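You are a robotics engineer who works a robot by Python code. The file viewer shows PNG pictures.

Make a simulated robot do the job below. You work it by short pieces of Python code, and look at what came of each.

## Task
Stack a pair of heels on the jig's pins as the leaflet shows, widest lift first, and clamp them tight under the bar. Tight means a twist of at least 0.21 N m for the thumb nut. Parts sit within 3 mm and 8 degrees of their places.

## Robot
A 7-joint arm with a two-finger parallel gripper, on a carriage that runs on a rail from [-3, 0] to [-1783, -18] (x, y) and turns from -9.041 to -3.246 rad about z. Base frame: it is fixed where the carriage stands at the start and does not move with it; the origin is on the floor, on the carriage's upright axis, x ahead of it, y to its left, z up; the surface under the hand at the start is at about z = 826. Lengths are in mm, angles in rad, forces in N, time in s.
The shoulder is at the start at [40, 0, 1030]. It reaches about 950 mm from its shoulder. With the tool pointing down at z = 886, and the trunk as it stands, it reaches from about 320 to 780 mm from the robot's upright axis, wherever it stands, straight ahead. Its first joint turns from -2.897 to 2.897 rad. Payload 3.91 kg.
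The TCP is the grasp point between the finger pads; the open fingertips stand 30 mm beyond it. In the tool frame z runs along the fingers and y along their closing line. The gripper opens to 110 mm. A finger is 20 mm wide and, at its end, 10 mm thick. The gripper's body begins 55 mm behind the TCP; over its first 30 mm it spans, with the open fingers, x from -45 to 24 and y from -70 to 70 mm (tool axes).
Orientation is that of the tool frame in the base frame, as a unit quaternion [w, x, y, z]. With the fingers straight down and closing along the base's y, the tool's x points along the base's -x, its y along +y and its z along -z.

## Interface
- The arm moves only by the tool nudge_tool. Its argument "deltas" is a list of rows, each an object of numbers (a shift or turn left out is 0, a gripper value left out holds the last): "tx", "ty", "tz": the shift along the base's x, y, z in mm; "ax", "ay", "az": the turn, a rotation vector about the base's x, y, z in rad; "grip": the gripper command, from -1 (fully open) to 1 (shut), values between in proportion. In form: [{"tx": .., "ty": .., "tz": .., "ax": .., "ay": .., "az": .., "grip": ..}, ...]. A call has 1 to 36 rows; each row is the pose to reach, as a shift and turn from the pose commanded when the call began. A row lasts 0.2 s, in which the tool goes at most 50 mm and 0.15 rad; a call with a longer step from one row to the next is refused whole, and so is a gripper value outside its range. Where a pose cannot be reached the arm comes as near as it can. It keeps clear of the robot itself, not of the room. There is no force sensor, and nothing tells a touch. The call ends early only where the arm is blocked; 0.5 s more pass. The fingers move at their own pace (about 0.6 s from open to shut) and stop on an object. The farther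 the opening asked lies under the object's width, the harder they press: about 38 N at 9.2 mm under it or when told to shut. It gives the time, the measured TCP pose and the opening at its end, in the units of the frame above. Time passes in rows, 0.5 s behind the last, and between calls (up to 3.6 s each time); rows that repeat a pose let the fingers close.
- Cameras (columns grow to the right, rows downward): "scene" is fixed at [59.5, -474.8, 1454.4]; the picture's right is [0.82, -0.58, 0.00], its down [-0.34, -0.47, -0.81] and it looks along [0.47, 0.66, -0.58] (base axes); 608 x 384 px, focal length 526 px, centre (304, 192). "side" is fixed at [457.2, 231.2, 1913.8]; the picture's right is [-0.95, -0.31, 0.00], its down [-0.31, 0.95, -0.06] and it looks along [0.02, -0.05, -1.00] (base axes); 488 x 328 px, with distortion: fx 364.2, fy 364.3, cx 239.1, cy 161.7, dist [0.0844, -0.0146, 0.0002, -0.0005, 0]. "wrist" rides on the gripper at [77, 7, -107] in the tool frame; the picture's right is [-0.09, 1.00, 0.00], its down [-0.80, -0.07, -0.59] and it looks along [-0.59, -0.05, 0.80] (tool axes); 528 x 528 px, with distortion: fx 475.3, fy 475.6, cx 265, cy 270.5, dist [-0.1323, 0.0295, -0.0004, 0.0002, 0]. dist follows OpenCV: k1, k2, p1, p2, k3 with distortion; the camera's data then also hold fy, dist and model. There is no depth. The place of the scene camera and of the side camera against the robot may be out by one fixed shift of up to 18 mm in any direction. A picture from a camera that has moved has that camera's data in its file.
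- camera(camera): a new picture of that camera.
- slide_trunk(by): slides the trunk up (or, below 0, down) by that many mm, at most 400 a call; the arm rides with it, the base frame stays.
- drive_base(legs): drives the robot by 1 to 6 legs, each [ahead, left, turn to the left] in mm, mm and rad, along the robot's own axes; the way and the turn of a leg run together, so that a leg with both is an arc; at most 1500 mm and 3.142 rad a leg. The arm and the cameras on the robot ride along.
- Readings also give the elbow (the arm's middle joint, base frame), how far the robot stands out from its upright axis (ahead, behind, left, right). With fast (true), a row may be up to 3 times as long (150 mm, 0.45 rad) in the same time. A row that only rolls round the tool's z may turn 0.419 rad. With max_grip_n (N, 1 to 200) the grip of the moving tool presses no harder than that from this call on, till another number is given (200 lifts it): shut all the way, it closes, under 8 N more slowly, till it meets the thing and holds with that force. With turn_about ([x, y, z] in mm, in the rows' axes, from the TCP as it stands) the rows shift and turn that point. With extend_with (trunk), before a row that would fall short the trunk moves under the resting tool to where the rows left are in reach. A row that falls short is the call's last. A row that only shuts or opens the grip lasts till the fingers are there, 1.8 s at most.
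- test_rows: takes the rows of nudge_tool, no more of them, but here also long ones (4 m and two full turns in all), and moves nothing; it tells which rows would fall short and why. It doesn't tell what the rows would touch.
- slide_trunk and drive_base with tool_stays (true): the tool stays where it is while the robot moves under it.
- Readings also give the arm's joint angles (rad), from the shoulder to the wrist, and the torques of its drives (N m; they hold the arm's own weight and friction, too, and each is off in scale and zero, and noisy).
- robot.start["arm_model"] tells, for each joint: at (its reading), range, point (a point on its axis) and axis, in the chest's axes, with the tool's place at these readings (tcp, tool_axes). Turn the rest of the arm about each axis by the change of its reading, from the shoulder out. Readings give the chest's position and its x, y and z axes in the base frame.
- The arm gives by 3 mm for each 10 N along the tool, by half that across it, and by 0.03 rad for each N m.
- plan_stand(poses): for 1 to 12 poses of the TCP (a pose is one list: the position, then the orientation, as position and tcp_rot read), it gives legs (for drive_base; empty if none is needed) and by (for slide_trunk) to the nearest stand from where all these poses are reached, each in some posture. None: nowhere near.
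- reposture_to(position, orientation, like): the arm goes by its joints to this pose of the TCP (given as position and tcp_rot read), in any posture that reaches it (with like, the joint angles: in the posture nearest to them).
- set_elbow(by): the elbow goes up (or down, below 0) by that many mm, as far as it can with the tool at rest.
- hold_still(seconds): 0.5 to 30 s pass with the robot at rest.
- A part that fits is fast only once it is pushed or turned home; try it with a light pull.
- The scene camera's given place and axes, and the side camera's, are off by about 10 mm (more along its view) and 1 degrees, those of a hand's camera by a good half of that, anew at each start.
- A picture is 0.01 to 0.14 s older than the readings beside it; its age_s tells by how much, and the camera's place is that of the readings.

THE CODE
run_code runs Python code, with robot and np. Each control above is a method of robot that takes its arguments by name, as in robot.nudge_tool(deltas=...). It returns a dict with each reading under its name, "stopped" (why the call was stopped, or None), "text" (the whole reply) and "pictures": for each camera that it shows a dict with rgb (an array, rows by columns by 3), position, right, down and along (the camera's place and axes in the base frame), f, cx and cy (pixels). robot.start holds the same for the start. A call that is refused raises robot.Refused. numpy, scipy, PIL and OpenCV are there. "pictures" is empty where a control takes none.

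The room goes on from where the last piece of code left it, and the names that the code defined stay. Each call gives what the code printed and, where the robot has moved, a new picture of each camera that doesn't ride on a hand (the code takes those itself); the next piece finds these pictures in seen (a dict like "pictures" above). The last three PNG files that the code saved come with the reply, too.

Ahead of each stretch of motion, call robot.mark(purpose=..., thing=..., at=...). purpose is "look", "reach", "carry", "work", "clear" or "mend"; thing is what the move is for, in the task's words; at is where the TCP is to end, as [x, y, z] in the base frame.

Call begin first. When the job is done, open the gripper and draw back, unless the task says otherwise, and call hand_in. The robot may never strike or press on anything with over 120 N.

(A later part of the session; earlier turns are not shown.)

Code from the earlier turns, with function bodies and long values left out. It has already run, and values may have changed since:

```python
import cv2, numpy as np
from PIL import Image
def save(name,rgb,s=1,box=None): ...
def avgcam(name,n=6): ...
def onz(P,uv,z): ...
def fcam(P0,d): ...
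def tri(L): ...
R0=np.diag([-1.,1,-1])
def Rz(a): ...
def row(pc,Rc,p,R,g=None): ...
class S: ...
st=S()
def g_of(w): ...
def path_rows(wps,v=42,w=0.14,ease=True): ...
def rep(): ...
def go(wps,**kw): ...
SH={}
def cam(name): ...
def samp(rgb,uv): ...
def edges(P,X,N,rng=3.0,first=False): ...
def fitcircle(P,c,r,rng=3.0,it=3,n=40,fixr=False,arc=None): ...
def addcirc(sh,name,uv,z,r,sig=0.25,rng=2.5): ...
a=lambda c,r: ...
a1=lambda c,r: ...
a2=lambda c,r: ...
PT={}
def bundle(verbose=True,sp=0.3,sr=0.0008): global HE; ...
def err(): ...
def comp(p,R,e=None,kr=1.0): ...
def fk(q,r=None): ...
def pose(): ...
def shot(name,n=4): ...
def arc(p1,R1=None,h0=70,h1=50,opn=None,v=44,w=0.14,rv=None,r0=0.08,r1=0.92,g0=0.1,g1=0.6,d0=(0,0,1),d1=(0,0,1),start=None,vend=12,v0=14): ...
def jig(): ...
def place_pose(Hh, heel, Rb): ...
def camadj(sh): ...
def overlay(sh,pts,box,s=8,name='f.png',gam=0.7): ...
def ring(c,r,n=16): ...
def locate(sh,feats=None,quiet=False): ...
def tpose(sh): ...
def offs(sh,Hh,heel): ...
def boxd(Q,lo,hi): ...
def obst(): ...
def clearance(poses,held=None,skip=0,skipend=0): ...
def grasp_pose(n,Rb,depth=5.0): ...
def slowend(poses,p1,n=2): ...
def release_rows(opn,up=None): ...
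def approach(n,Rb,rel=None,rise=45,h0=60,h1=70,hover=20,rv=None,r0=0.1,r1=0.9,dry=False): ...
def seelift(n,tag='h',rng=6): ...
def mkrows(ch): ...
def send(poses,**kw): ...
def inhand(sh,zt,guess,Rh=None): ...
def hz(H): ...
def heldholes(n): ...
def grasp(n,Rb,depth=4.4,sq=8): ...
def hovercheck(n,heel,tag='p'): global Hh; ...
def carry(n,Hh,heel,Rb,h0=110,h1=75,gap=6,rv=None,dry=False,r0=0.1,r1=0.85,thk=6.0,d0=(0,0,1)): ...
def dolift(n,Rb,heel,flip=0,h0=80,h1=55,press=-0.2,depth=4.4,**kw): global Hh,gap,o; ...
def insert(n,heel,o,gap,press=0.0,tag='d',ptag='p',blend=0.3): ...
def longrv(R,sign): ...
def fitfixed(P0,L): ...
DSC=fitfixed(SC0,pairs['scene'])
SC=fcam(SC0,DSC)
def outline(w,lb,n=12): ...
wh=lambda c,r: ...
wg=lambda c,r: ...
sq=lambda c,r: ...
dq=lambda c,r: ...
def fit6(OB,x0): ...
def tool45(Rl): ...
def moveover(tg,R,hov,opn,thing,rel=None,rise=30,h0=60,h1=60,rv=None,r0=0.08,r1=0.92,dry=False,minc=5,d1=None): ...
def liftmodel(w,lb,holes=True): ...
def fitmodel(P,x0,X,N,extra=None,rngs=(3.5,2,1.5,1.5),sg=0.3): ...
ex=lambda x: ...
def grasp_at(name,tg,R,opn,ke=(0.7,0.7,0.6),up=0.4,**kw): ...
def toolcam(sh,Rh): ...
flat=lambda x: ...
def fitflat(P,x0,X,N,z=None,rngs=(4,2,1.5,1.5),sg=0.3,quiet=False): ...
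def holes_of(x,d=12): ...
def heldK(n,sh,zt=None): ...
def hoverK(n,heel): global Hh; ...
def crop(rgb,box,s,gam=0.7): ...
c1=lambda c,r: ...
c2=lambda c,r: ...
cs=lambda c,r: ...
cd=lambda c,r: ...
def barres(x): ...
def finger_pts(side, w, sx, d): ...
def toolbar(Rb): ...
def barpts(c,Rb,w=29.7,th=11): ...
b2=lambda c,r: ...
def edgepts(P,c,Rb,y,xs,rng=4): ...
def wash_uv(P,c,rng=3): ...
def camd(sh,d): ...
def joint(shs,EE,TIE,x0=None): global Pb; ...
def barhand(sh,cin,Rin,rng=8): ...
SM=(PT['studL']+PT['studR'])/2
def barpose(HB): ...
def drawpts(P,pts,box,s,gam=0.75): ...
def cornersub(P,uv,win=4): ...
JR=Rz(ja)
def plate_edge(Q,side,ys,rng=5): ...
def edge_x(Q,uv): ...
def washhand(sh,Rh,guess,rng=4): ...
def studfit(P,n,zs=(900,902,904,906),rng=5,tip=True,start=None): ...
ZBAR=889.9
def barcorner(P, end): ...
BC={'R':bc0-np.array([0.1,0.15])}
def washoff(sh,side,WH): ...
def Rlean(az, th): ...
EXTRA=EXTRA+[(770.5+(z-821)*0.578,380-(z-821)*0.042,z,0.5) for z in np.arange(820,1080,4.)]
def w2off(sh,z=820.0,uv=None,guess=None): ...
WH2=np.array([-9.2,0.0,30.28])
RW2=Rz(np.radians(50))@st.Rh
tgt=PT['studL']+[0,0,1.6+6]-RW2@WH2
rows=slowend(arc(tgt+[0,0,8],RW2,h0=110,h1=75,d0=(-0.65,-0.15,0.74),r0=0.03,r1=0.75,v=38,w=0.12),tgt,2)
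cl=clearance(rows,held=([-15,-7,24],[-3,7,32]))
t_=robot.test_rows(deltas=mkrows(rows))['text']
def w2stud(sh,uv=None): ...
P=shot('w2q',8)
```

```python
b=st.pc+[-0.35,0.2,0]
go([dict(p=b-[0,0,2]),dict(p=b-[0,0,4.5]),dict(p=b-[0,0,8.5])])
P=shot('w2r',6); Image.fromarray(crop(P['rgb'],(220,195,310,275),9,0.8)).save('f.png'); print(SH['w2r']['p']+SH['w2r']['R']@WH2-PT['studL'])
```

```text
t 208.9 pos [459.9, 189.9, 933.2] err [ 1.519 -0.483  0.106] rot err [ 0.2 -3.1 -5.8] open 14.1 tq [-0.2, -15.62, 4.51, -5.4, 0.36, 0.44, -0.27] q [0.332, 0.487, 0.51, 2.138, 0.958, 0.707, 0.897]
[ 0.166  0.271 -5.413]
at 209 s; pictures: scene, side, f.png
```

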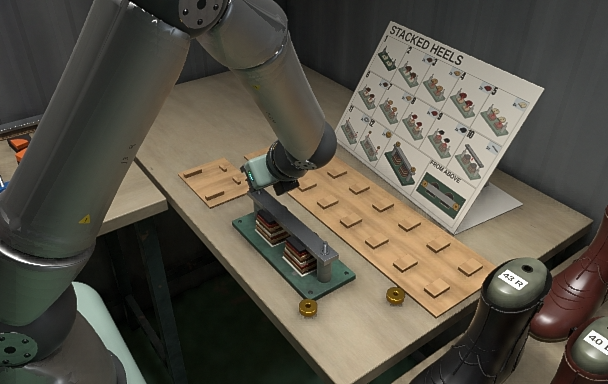

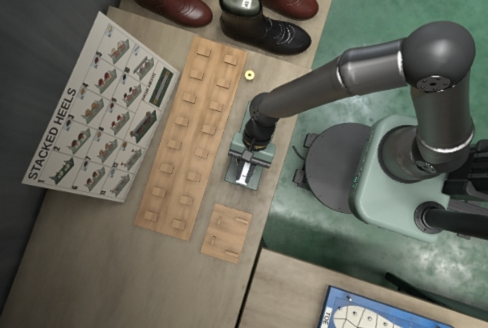

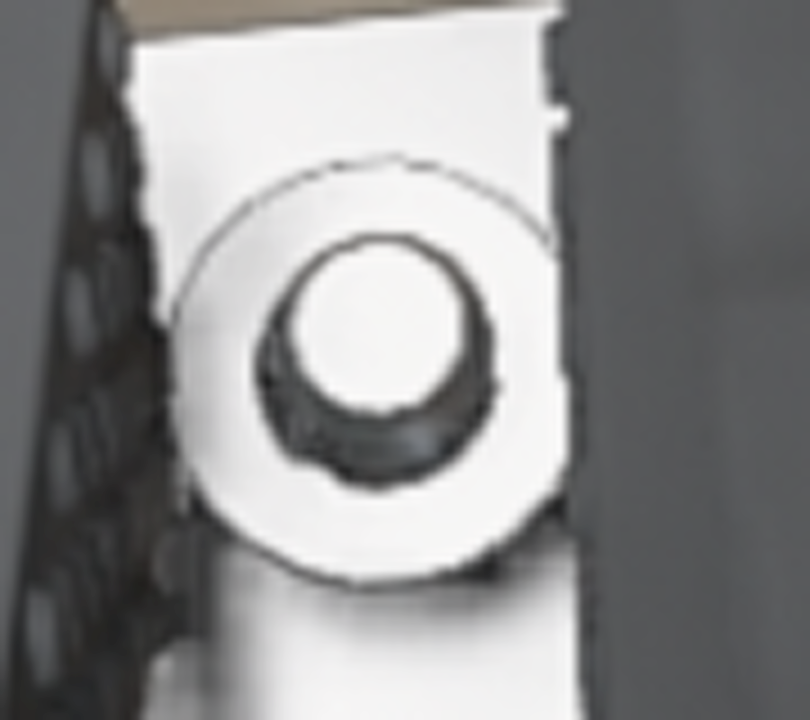

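```python
b=st.pc.copy()
go([dict(p=b-[0,0,6]),dict(p=b-[0,0,10.5]),dict(p=b-[0,0,12.6]),dict(open=26)])
P=shot('w2s',6); Image.fromarray(crop(P['rgb'],(200,175,330,290),6,0.9)).save('f.png')
A_=crop(SH['T47bh']['rgb'],(0,60,130,190),6); B_=crop(SH['K42bh']['rgb'],(398,25,528,155),6); Image.fromarray(np.hstack([A_,B_])).save('f2.png')
SCn=fcam(avgcam('scene'),DSC); Image.fromarray(np.hstack([crop(SCn['rgb'],(290,290,326,326),20),crop(SCn['rgb'],(378,278,414,314),20)])).save('f3.png')
```

```text
t 210.0 pos [460.3, 188.8, 920.3] err [ 1.919 -1.583 -0.194] rot err [ 0.2 -3.8  3.1] open 26.0 tq [-0.38, -16.68, 4.67, -5.57, 0.26, 0.47, -0.23] q [0.33, 0.52, 0.51, 2.138, 0.962, 0.686, 0.866]
scene diff 0.7998646518640351
at 210 s; pictures: scene, side, f.png, f2.png, f3.png
```

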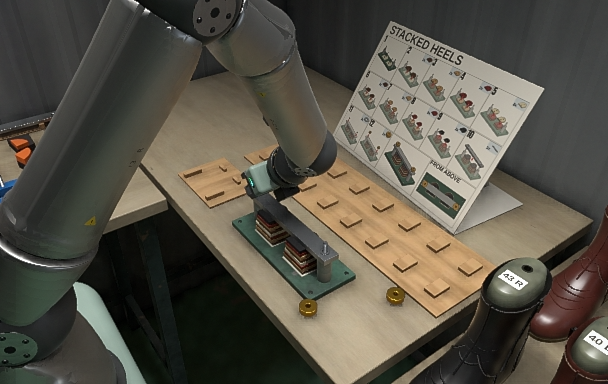

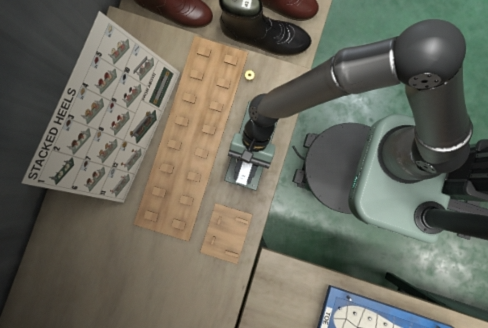

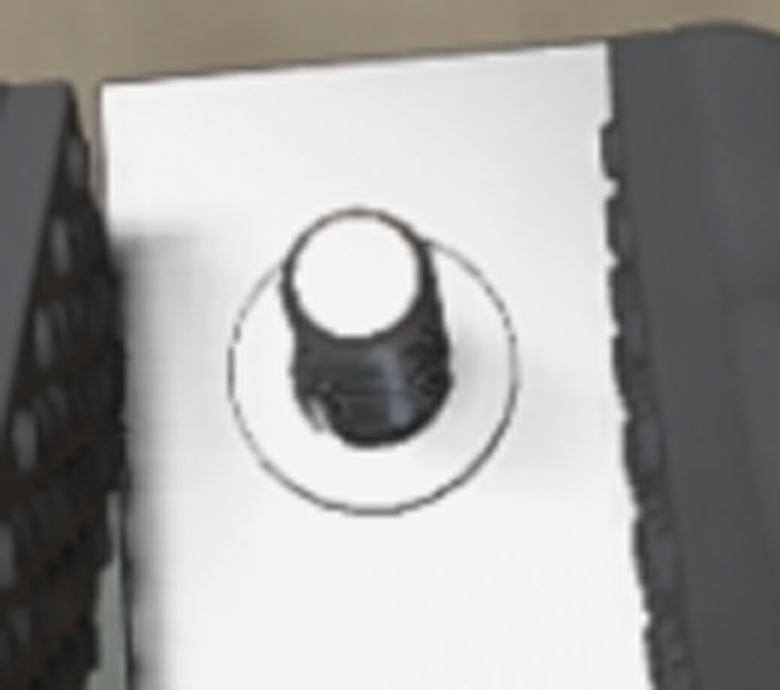

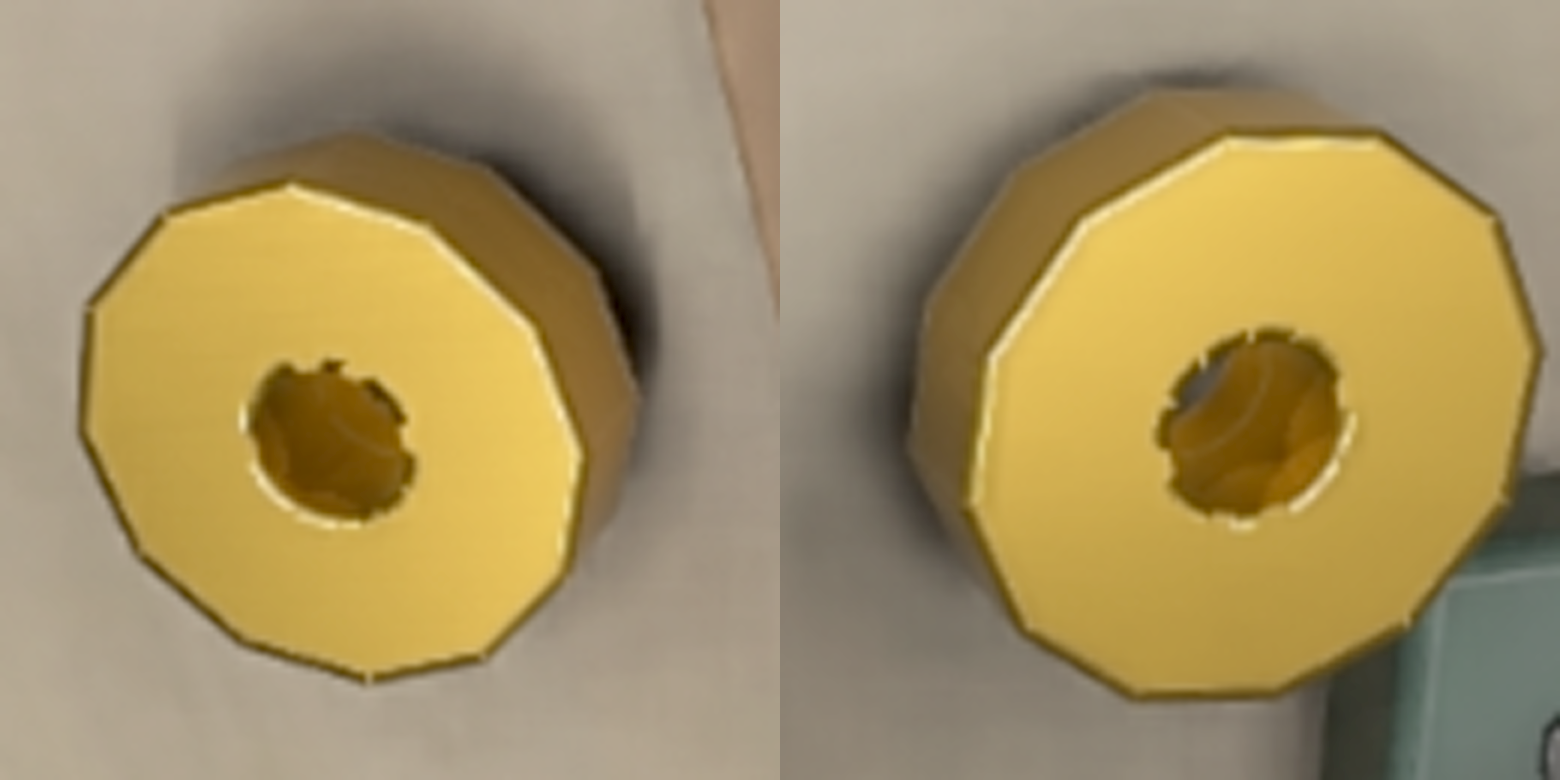

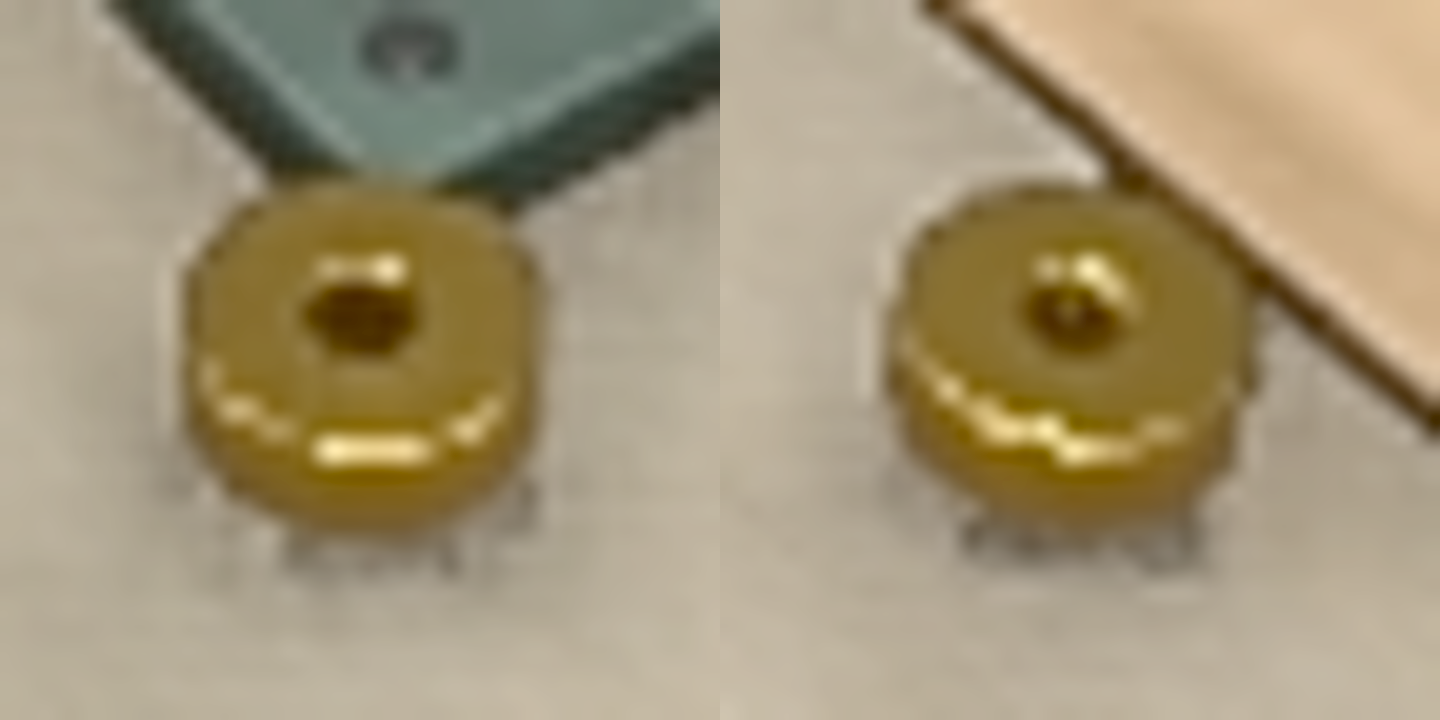

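```python
n1=lambda c,r:np.array([c/6-.5,60+r/6-.5]); n2=lambda c,r:np.array([398+(c-780)/6-.5,25+r/6-.5])
s1=lambda c,r:np.array([378+(c-720)/20-.5,278+r/20-.5]); s2=lambda c,r:np.array([290+c/20-.5,290+r/20-.5])
V1=[n1(*p) for p in [(292,181),(430,224),(537,322),(585,457),(570,575),(486,659),(369,684),(240,642),(138,553),(80,430),(87,307),(165,215)]]
V2=[n2(*p) for p in [(1228,131),(1382,130),(1499,217),(1545,352),(1510,501),(1411,625),(1281,697),(1135,702),(1021,630),(966,503),(986,356),(1080,216)]]
print(tri([(cam('T47bh'),n1(330,443)),(SC,s1(1077,305)),(cam('W0'),(49.5,118.7))]))
print(tri([(cam('K42bh'),n2(1255,428)),(SC,s2(362,308)),(camadj('A2'),a2(143,1208))]))
for sh,V,B in (('T47bh',V1,[n1(355,130),n1(483,165),n1(595,272),n1(641,400)]),('K42bh',V2,[n2(1157,88),n2(1020,170),n2(926,305),n2(908,440)])):
    for z in (833,835):
        Q=onz(cam(sh),np.array(V),z); c=Q.mean(0); d=Q-c; ang=np.angle(np.exp(12j*np.arctan2(d[:,1],d[:,0])).mean())/12
        print(sh,z,c,'R',np.linalg.norm(d,axis=1).mean().round(2),np.linalg.norm(d,axis=1).std().round(2),'vertex angle',np.degrees(ang).round(1),[np.linalg.norm(onz(cam(sh),np.array(B),z-h)[:,:2]-c[:2],axis=1).mean().round(2) for h in (8,10,12,14)])
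```

```text
(array([533.457, -92.677, 832.069]), [array([-0.3,  0.1]), array([0. , 1.3]), array([0.4, 0.6])])
(array([402.842, -31.26 , 833.504]), [array([ 0.5, -0.5]), array([0. , 0.3]), array([0.2, 0.1])])
T47bh 833 [534.081 -92.343 833.   ] R 14.81 0.09 vertex angle -9.5 [np.float64(15.68), np.float64(14.93), np.float64(14.2), np.float64(13.5)]
T47bh 835 [535.081 -91.692 835.   ] R 14.61 0.09 vertex angle -9.5 [np.float64(15.43), np.float64(14.68), np.float64(13.96), np.float64(13.26)]
K42bh 833 [403.172 -31.181 833.   ] R 14.96 0.06 vertex angle 8.8 [np.float64(15.69), np.float64(15.04), np.float64(14.41), np.float64(13.8)]
K42bh 835 [402.472 -31.988 835.   ] R 14.75 0.06 vertex angle 8.8 [np.float64(15.43), np.float64(14.78), np.float64(14.16), np.float64(13.55)]
at 210 s; pictures: none, as the robot has not moved
```

```python
ZN=832.8; N2=np.array([403.2,-31.1,ZN]); N1=np.array([534.0,-92.4,ZN])
EXTRA=[e for e in EXTRA if not(abs(e[0]-534)<1 and e[3]==15)]
RN=Rz(np.radians(53.8))@R0; tgn=N2+[0,0,22.5]
g=st.g; rows=[(st.pc+[0,0,14],st.Rc.copy(),g),(st.pc+[0,0,34],st.Rc.copy(),g)]
rows+=slowend(arc(tgn+[0,0,30],RN,h0=45,h1=135,opn=39,start=rows[-1],v0=25,w=0.147,r0=0.02,r1=0.8,g0=.3,g1=.8),tgn+[0,0,24],1)
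cl=clearance(rows); print(cl); t_=robot.test_rows(deltas=mkrows(rows))['text']; print(t_)
sv=(st.pc,st.Rc,st.g); st.pc,st.Rc,st.g=rows[-1]; print(clearance([(tgn,RN,st.g)])); st.pc,st.Rc,st.g=sv
assert t_.startswith('every') and min(cl[2:])>8
robot.mark(purpose='reach',thing='thumb nut',at=[float(v) for v in tgn])
send(rows); rep(); P=shot('n2h',8); print(SH['n2h']['p']-st.pc); save('a.png',P['rgb'],2)
```

```text
[6.5, 8.3, 21.1, 33.0, 42.1, 51.3, 59.6, 65.7, 66.5, 66.2, 64.9, 63.2, 60.1, 50.8, 43.0, 37.3, 33.7, 32.2, 31.5, 24.7, 22.9, 26.3, 27.0]
every row is in reach
[14.8]
t 215.0 pos [402.8, -31.8, 878.3] err [-0.4 -0.7 -1. ] rot err [-0.   4.5  5.3] open 39.2 tq [-0.39, -14.0, 3.04, -5.31, -0.15, -0.07, -0.24] q [0.532, 0.36, 0.499, 2.307, -0.333, 0.545, -0.714]
[-0.709 -0.836 -0.987]
at 215 s; pictures: scene, side, a.png
```

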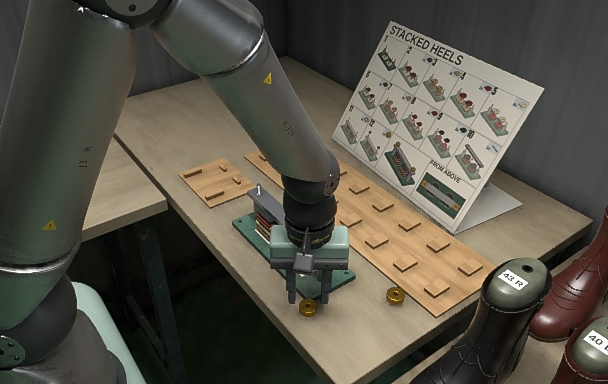

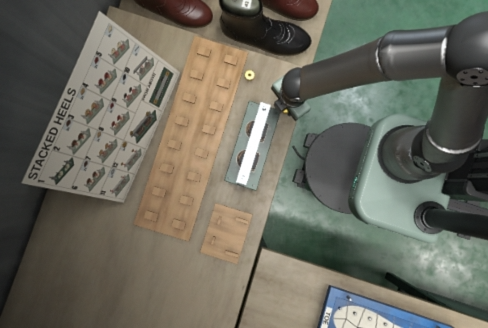

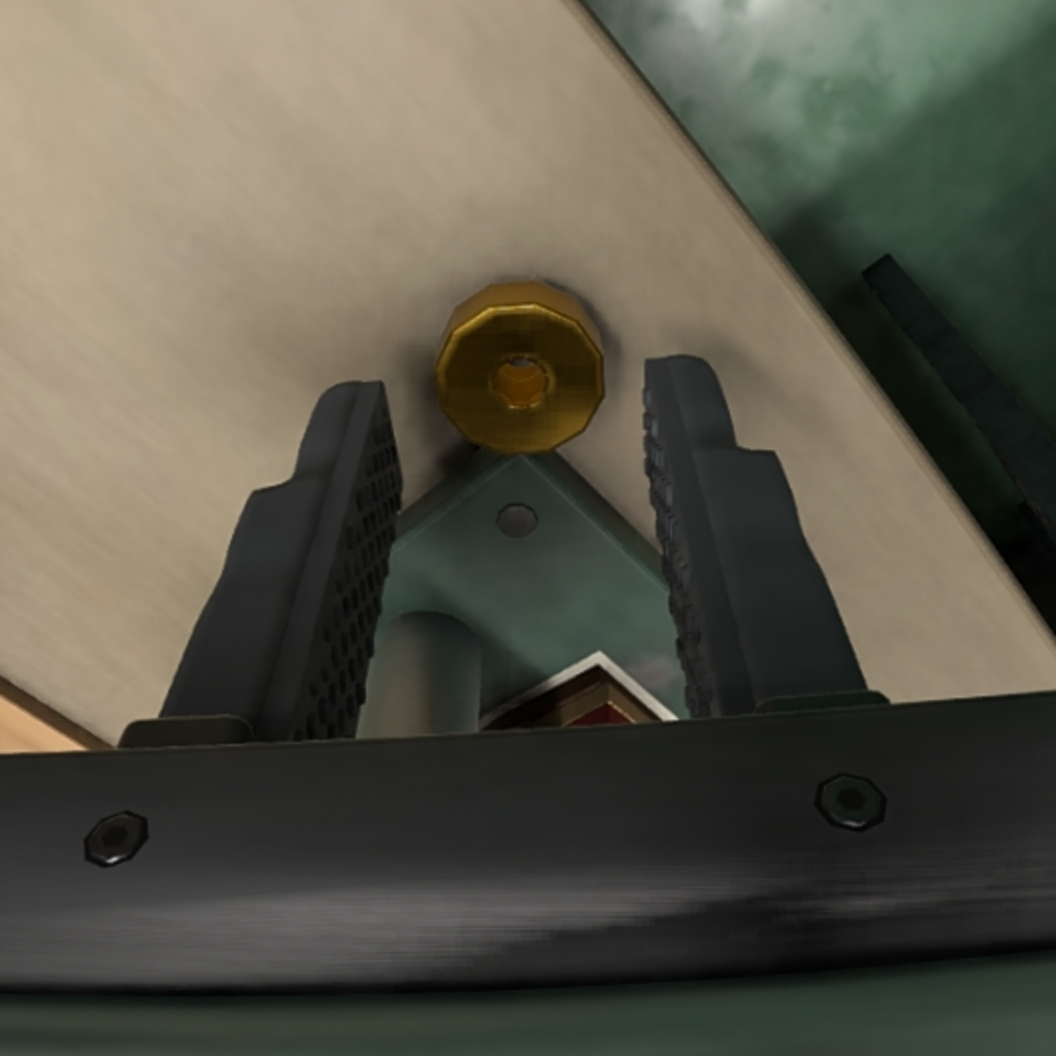

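```python
def nutmodel(Rv=14.85,k=4):
    X=[];N=[]
    for i in range(12):
        a_=np.radians(30*i); n=np.array([np.cos(a_),np.sin(a_),0]); t_=np.array([-n[1],n[0],0])
        for s_ in np.linspace(-2.7,2.7,k): X.append(Rv*np.cos(np.pi/12)*n+s_*t_); N.append(n)
    return np.array(X),np.array(N)
XN,NN=nutmodel()
xn=fitflat(P,np.r_[N2,np.radians(23.8)],XN,NN,z=ZN,rngs=(4,2,1.5)); fitflat(P,xn,XN,NN,rngs=(1.5,1.5)); print(np.degrees(xn[3]))
overlay('n2h',list(xn[:3]+XN@Rz(xn[3]).T),(200,125,320,245),s=9)
```

```text
flat fit [402.429 -31.352 832.8     0.419] med 0.23
  flat fit [402.409 -31.383 832.882   0.42 ] med 0.26
24.02077254377156
at 215 s; pictures: f.png
```

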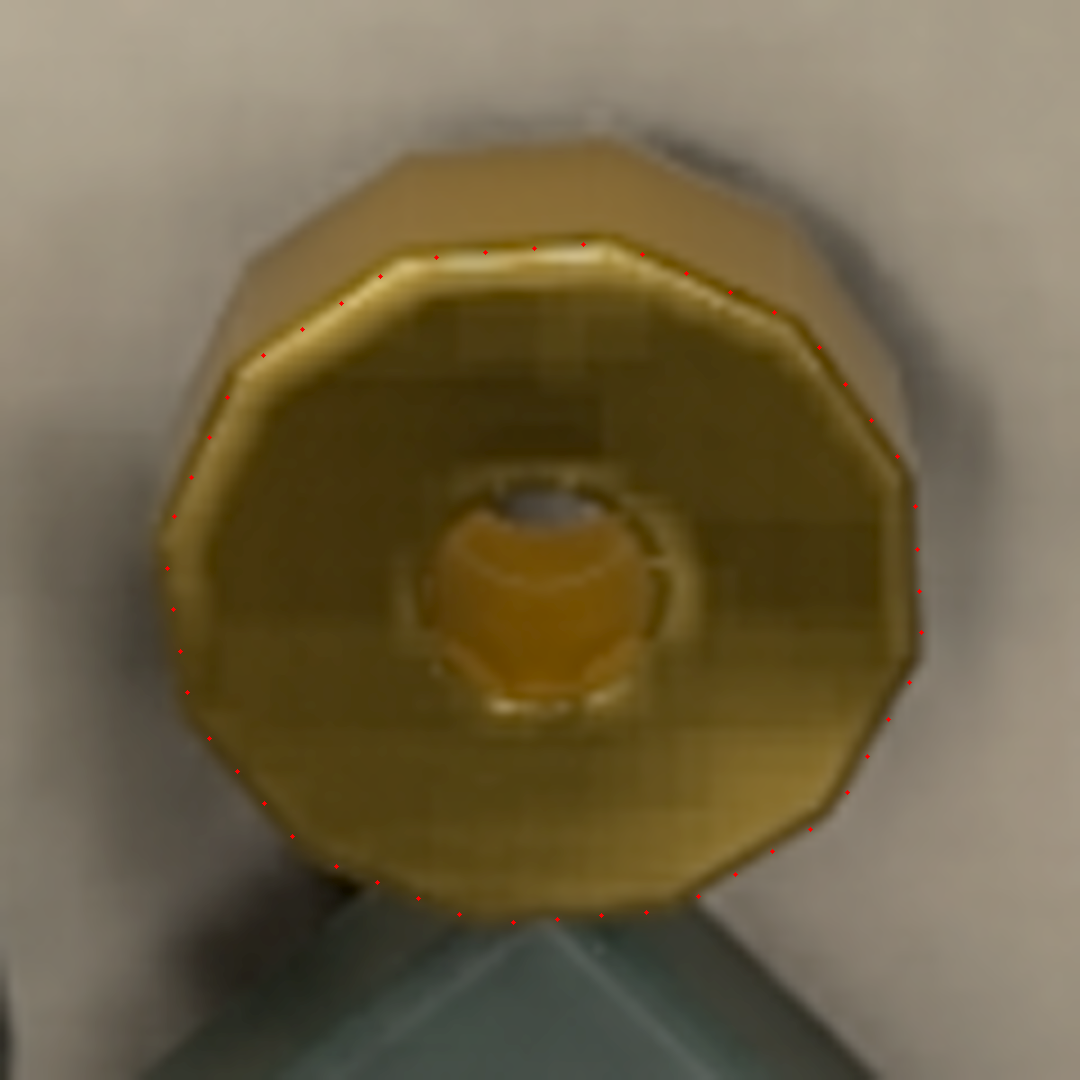

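```python
RN=Rz(xn[3]+np.pi/6)@R0; tgn=xn[:3]+[0,0,22.3]
P=grasp_at('n2',tgn,RN,21,up=0.2)
def nuthand(sh,x0,z=None):
    Pt=toolcam(sh,R0); xa=fitflat(Pt,x0,XN,NN,z=z,rngs=(4,2,1.5)); return xa
zt=SH['n2g']['p'][2]-ZN; xa=nuthand('n2g',[0,0,-zt,0]); xa=nuthand('n2g',xa,z=0.5*(xa[2]-zt)); NH=R0.T@xa[:3]; print(zt,NH)
Image.fromarray(drawpts(toolcam('n2g',R0),list(xa[:3]+XN@Rz(xa[3]).T),(180,140,350,300),6)).save('f.png')
```

```text
t 216.5 pos [402.8, -31.1, 855.0] err [-0.125 -0.333 -0.892] rot err [-1.8  3.6 -0.3] open 28.1 tq [0.06, -13.97, 3.26, -4.86, -0.13, -0.06, -0.28] q [0.487, 0.417, 0.449, 2.316, -0.393, 0.482, -0.661]
  off [-0.013 -0.323 -0.148]
  flat fit [  0.281  -0.064 -20.608   0.01 ] med 0.14
  flat fit [  0.76   -0.112 -21.38   -0.002] med 0.24
22.152201706517758 [-0.76  -0.112 21.38 ]
at 217 s; pictures: scene, side, f.png
```

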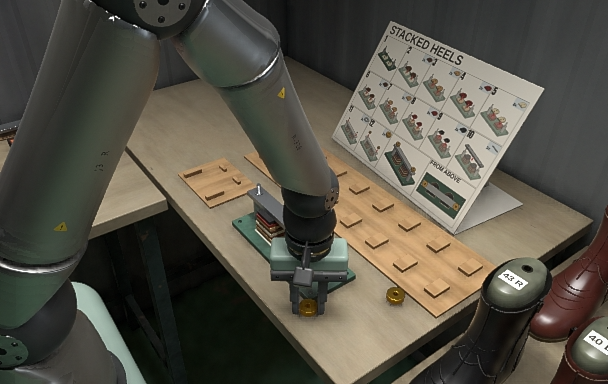

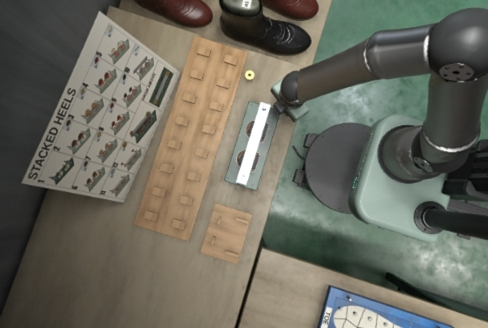

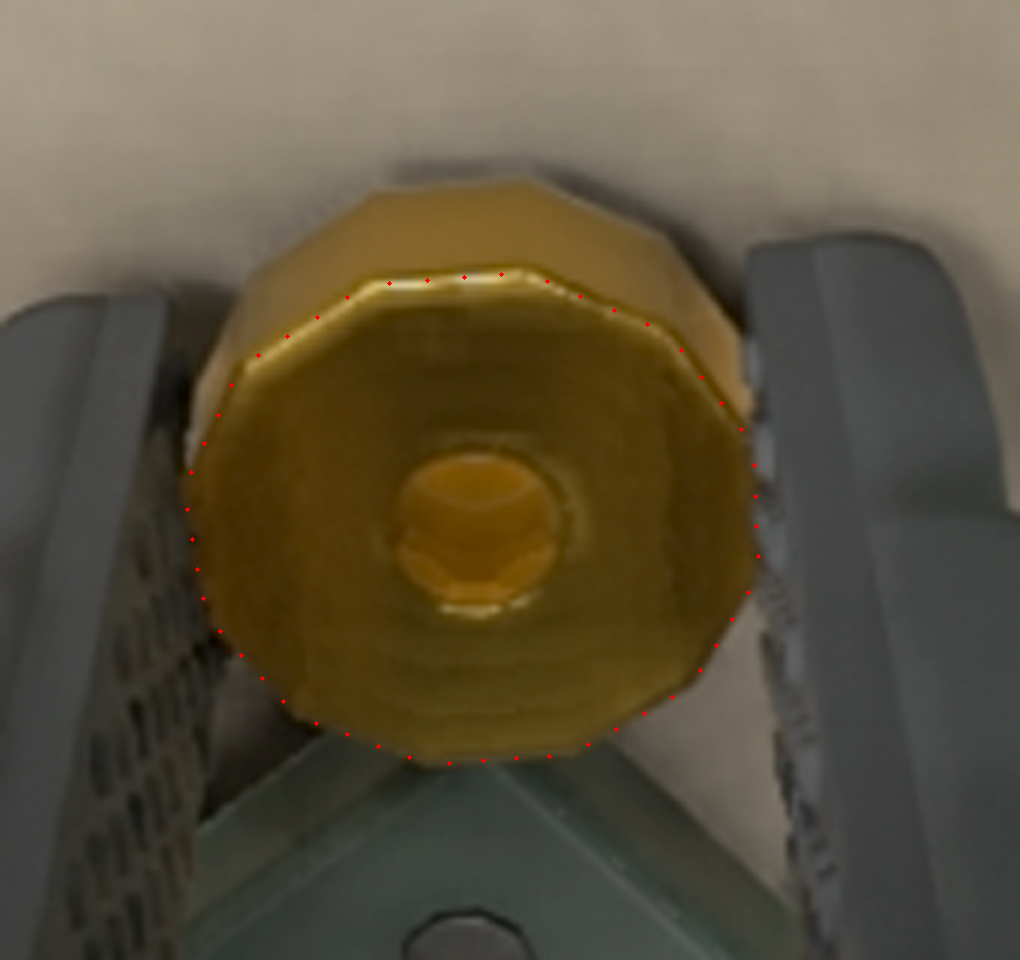

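```python
import inspect
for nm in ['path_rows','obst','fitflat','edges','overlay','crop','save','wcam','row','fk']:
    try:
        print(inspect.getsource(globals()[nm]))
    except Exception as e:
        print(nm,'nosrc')
print(EXTRA, NH, list(SH.keys())[-12:], BC, ZBAR, SM, JR)
print(robot.start['arm_model'])
P=shot('chk0'); 
from PIL import Image
Image.fromarray(P['rgb']).resize((1056,1056),Image.LANCZOS).save('w.png')
Image.fromarray(robot.camera(camera='scene')['pictures']['scene']['rgb']).resize((1216,768),Image.LANCZOS).save('s.png')
Image.fromarray(robot.camera(camera='side')['pictures']['side']['rgb']).resize((976,656),Image.LANCZOS).save('d.png')
```

```text
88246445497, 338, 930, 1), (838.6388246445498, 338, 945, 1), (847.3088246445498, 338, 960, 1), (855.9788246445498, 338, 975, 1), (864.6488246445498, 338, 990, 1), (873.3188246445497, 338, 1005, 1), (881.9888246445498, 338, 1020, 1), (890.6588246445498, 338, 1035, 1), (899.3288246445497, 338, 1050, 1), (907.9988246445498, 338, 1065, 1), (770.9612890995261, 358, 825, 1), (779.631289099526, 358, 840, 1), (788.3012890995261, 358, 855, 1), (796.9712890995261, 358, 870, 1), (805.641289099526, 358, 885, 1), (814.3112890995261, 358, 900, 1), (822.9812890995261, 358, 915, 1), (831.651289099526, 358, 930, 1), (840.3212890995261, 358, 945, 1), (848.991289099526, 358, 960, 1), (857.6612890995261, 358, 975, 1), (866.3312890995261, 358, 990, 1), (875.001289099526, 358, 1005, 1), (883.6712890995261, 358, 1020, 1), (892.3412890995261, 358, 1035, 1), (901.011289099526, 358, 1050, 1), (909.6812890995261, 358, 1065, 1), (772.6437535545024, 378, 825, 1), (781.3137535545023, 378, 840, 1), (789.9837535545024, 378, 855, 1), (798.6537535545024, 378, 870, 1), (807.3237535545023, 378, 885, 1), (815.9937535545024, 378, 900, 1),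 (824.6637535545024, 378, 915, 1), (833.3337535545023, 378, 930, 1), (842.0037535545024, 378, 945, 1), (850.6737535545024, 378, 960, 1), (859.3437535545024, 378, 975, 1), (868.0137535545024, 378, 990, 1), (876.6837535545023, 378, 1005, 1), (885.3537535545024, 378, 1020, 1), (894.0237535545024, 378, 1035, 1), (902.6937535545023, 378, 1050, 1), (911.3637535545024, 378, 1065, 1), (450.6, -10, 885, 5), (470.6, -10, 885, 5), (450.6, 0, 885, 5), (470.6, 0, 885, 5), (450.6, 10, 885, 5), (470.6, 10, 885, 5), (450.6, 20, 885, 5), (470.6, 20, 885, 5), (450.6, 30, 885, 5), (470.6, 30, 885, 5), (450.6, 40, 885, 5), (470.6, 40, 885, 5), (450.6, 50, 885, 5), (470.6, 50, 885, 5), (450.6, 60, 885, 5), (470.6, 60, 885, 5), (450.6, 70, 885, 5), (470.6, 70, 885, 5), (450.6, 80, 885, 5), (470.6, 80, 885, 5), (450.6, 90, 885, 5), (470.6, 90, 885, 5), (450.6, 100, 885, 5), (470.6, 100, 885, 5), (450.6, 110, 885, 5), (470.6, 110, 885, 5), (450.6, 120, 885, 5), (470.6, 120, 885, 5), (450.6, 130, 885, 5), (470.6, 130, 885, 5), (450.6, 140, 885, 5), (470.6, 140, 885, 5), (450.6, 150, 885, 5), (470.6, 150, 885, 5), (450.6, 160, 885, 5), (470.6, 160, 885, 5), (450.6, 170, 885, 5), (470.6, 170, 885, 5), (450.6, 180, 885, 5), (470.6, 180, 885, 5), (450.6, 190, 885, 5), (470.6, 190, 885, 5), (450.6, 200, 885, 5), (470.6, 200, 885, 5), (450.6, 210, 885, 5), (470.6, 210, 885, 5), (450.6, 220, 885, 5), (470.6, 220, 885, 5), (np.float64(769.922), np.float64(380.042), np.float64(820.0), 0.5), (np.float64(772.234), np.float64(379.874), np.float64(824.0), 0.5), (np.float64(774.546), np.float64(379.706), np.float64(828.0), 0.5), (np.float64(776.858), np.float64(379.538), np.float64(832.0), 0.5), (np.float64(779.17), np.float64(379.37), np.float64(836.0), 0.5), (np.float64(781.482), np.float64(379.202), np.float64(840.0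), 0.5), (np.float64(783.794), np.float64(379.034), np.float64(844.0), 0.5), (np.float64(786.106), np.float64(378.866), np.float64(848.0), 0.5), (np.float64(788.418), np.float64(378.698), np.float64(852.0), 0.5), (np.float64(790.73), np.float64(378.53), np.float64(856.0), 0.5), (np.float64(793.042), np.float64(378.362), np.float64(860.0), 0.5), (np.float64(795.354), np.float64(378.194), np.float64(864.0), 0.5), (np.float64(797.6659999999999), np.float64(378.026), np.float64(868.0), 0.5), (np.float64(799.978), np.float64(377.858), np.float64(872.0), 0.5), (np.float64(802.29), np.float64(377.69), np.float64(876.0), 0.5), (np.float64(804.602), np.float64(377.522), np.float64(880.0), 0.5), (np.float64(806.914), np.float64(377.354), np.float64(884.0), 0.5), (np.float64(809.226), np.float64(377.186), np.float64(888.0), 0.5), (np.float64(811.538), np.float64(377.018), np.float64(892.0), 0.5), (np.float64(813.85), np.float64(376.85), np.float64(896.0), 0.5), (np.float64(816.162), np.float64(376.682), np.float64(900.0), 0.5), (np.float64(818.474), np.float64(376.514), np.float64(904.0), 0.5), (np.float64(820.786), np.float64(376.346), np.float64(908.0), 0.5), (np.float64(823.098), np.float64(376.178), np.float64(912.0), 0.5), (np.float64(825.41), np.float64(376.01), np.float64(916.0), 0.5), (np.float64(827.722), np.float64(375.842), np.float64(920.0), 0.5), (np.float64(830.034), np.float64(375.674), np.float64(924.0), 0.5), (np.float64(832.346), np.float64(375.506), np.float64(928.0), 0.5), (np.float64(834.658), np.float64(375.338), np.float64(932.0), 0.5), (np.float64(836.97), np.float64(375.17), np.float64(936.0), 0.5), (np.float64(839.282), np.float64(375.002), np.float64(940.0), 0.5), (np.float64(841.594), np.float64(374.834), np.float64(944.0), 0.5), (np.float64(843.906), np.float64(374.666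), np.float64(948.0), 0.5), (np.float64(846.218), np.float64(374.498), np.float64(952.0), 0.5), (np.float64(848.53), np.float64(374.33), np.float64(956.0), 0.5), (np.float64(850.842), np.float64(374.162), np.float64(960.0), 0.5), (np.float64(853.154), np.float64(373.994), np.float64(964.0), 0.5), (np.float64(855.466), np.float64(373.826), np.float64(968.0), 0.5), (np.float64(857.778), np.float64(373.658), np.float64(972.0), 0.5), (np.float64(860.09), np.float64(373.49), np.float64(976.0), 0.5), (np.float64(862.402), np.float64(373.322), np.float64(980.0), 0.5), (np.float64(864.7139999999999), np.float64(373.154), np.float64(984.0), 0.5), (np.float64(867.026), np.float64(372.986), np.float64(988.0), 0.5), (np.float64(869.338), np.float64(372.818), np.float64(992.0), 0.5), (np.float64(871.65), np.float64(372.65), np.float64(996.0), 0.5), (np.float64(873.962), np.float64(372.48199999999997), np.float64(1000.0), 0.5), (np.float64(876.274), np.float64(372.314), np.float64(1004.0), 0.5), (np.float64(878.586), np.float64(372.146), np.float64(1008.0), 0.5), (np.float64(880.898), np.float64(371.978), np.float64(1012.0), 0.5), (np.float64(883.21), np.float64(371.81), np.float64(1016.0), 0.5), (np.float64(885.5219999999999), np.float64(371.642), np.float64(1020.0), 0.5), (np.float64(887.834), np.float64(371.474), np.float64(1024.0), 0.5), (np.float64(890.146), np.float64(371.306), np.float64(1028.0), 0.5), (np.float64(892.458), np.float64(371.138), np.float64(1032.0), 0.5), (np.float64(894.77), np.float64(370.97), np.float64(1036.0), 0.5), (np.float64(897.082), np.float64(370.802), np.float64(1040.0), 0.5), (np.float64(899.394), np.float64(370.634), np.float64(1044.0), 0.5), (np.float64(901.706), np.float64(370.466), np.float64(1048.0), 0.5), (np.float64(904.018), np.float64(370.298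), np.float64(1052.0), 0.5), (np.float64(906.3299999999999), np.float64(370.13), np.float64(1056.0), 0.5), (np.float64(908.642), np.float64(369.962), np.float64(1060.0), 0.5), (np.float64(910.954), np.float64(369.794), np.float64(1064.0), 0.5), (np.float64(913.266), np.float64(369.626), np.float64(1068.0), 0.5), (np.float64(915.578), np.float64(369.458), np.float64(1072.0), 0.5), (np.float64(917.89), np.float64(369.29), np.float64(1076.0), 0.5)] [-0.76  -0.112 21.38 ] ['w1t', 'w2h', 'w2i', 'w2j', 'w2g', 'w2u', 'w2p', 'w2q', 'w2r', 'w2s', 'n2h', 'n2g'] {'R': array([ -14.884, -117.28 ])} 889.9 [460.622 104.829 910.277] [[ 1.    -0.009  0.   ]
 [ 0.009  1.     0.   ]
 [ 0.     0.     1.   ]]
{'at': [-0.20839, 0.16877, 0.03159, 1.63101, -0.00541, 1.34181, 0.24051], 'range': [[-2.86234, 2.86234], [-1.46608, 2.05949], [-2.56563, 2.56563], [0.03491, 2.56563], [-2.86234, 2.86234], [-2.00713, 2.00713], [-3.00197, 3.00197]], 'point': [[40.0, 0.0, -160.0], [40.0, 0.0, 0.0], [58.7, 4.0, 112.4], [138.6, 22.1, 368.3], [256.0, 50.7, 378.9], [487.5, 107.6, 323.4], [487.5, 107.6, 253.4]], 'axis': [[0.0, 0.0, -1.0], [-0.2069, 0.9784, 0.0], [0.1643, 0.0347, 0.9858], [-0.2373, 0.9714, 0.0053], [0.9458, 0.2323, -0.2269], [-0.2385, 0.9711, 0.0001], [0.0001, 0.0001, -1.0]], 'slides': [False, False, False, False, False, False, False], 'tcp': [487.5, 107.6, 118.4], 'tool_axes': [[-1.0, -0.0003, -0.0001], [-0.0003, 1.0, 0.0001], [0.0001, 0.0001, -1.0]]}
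at 217 s; pictures: w.png, s.png, d.png
```

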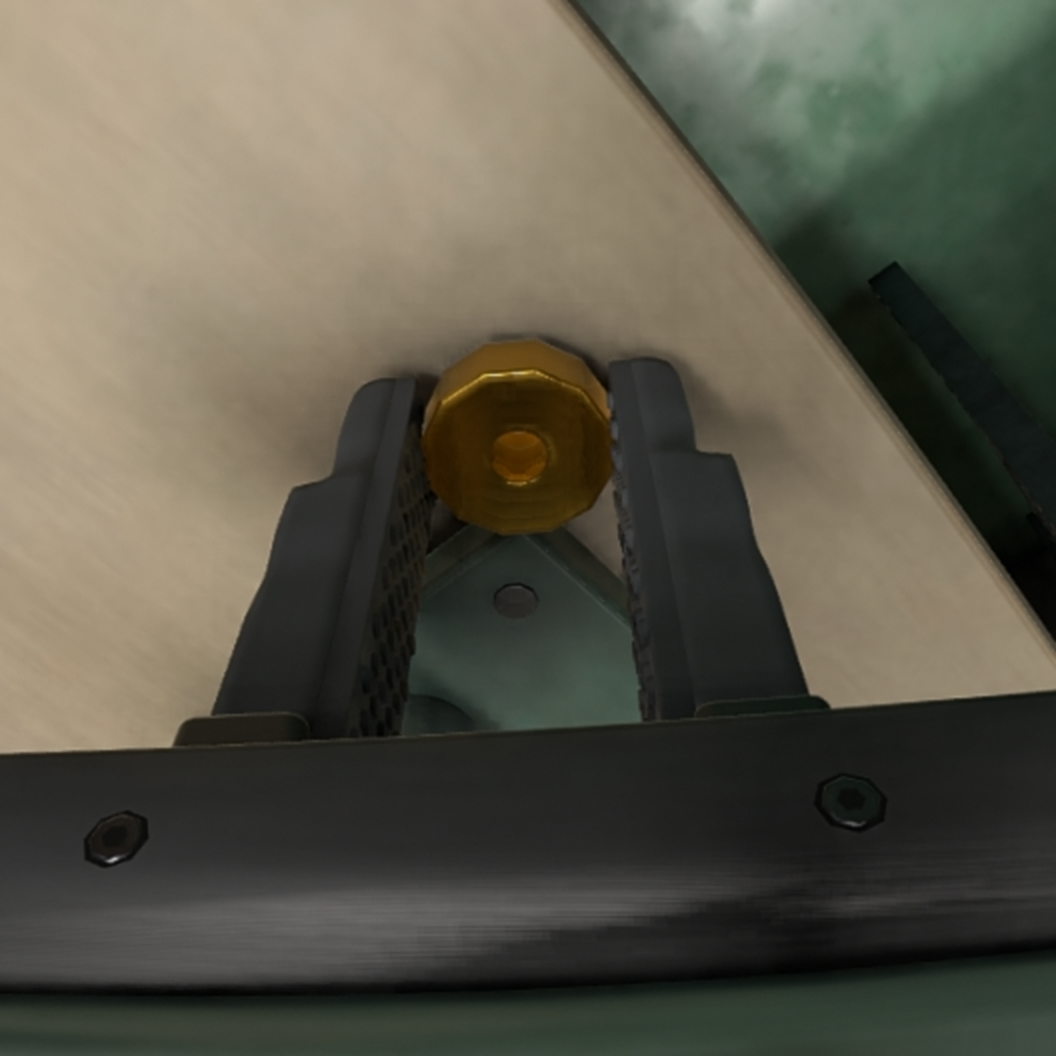

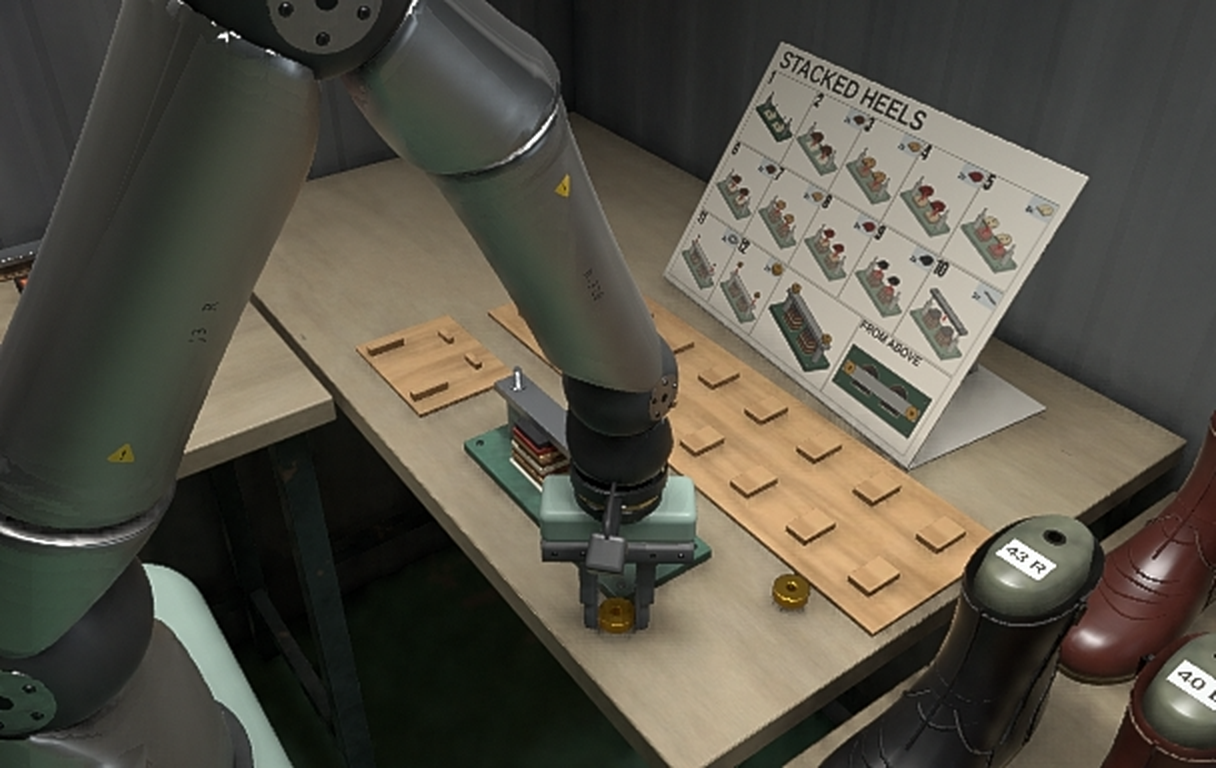

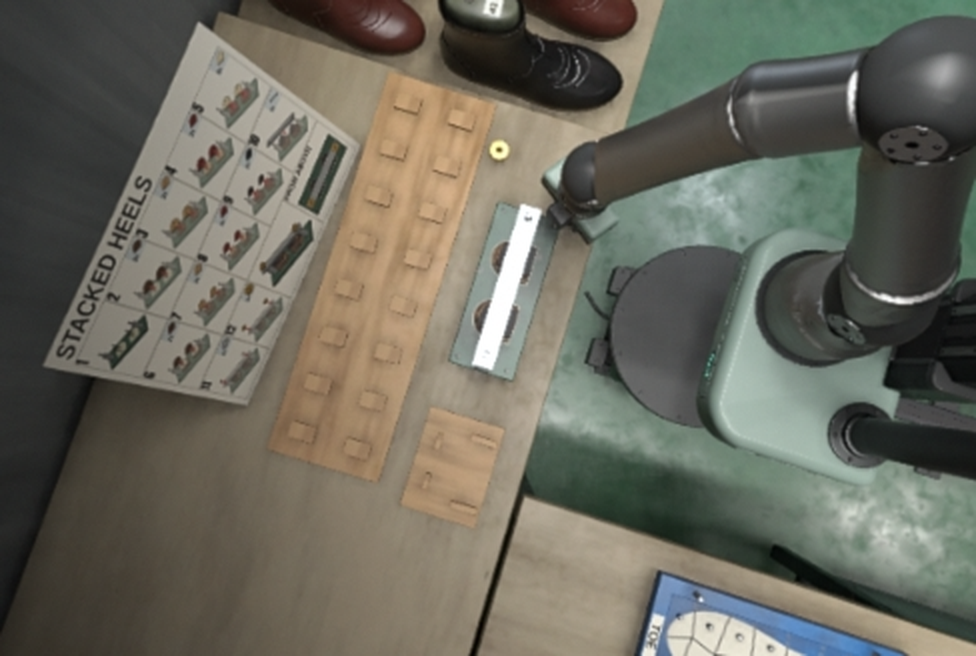

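```python
NH=np.array([-0.76,-0.11,21.4]); NHT=14.4
Rs=Rz(np.radians(182))@R0
SR=PT['studR']
tg=SR+[0,0,NHT]-Rs@NH
print(tg)
rows=slowend(arc(tg+[0,0,39],Rs,h0=110,h1=25,rv=[0,0,np.radians(182)-np.arctan2(-st.Rc[1,0],-st.Rc[0,0])],r0=0.12,r1=0.97,w=0.147),tg+[0,0,33],1)
print(len(rows),clearance(rows,held=([-16,-15,21],[15,15,36])))
print([np.round(r[0]).tolist() for r in rows])
print(robot.test_rows(deltas=mkrows(rows))['text'])
```

```text
[462.308   4.818 946.076]
18 [16.1, 20.8, 15.0, 12.3, 12.3, 11.0, 12.1, 16.6, 21.1, 21.0, 22.3, 25.7, 28.6, 32.5, 37.7, 42.4, 37.9, 31.9]
[[404.0, -30.0, 877.0], [404.0, -30.0, 886.0], [406.0, -29.0, 895.0], [407.0, -28.0, 904.0], [409.0, -27.0, 913.0], [411.0, -26.0, 922.0], [413.0, -24.0, 930.0], [416.0, -23.0, 939.0], [420.0, -21.0, 947.0], [423.0, -19.0, 955.0], [428.0, -16.0, 963.0], [432.0, -13.0, 970.0], [437.0, -10.0, 977.0], [443.0, -7.0, 984.0], [449.0, -3.0, 989.0], [457.0, 1.0, 992.0], [462.0, 5.0, 985.0], [462.0, 5.0, 979.0]]
every row is in reach
at 217 s; pictures: scene, side
```

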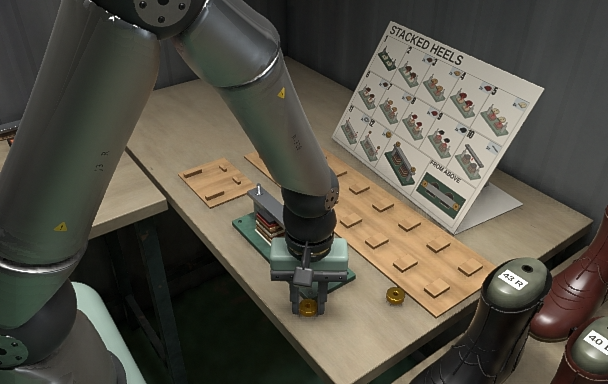

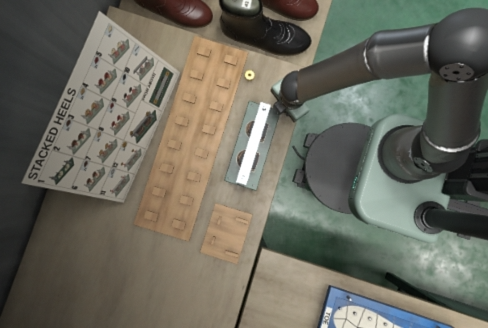

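```python
robot.mark(purpose='carry',thing='thumb nut',at=[float(v) for v in tg])
send(rows); rep(); print(st.last['joints allow a turn about the tool\'s z of'] if 'joints allow a turn about the tool\'s z of' in st.last else st.last.keys())
P=shot('n2a')
Image.fromarray(P['rgb']).resize((1056,1056),Image.LANCZOS).save('w.png')
```

```text
t 220.5 pos [463.8, 5.2, 976.3] err [ 1.492  0.382 -2.776] rot err [-2.1  4.  -0.9] open 27.2 tq [0.46, -12.83, 6.26, -7.23, 0.0, -0.14, -0.22] q [0.932, 0.475, 1.154, 2.046, -0.532, 0.967, -2.674]
[6.283, -0.873]
at 221 s; pictures: scene, side, w.png
```

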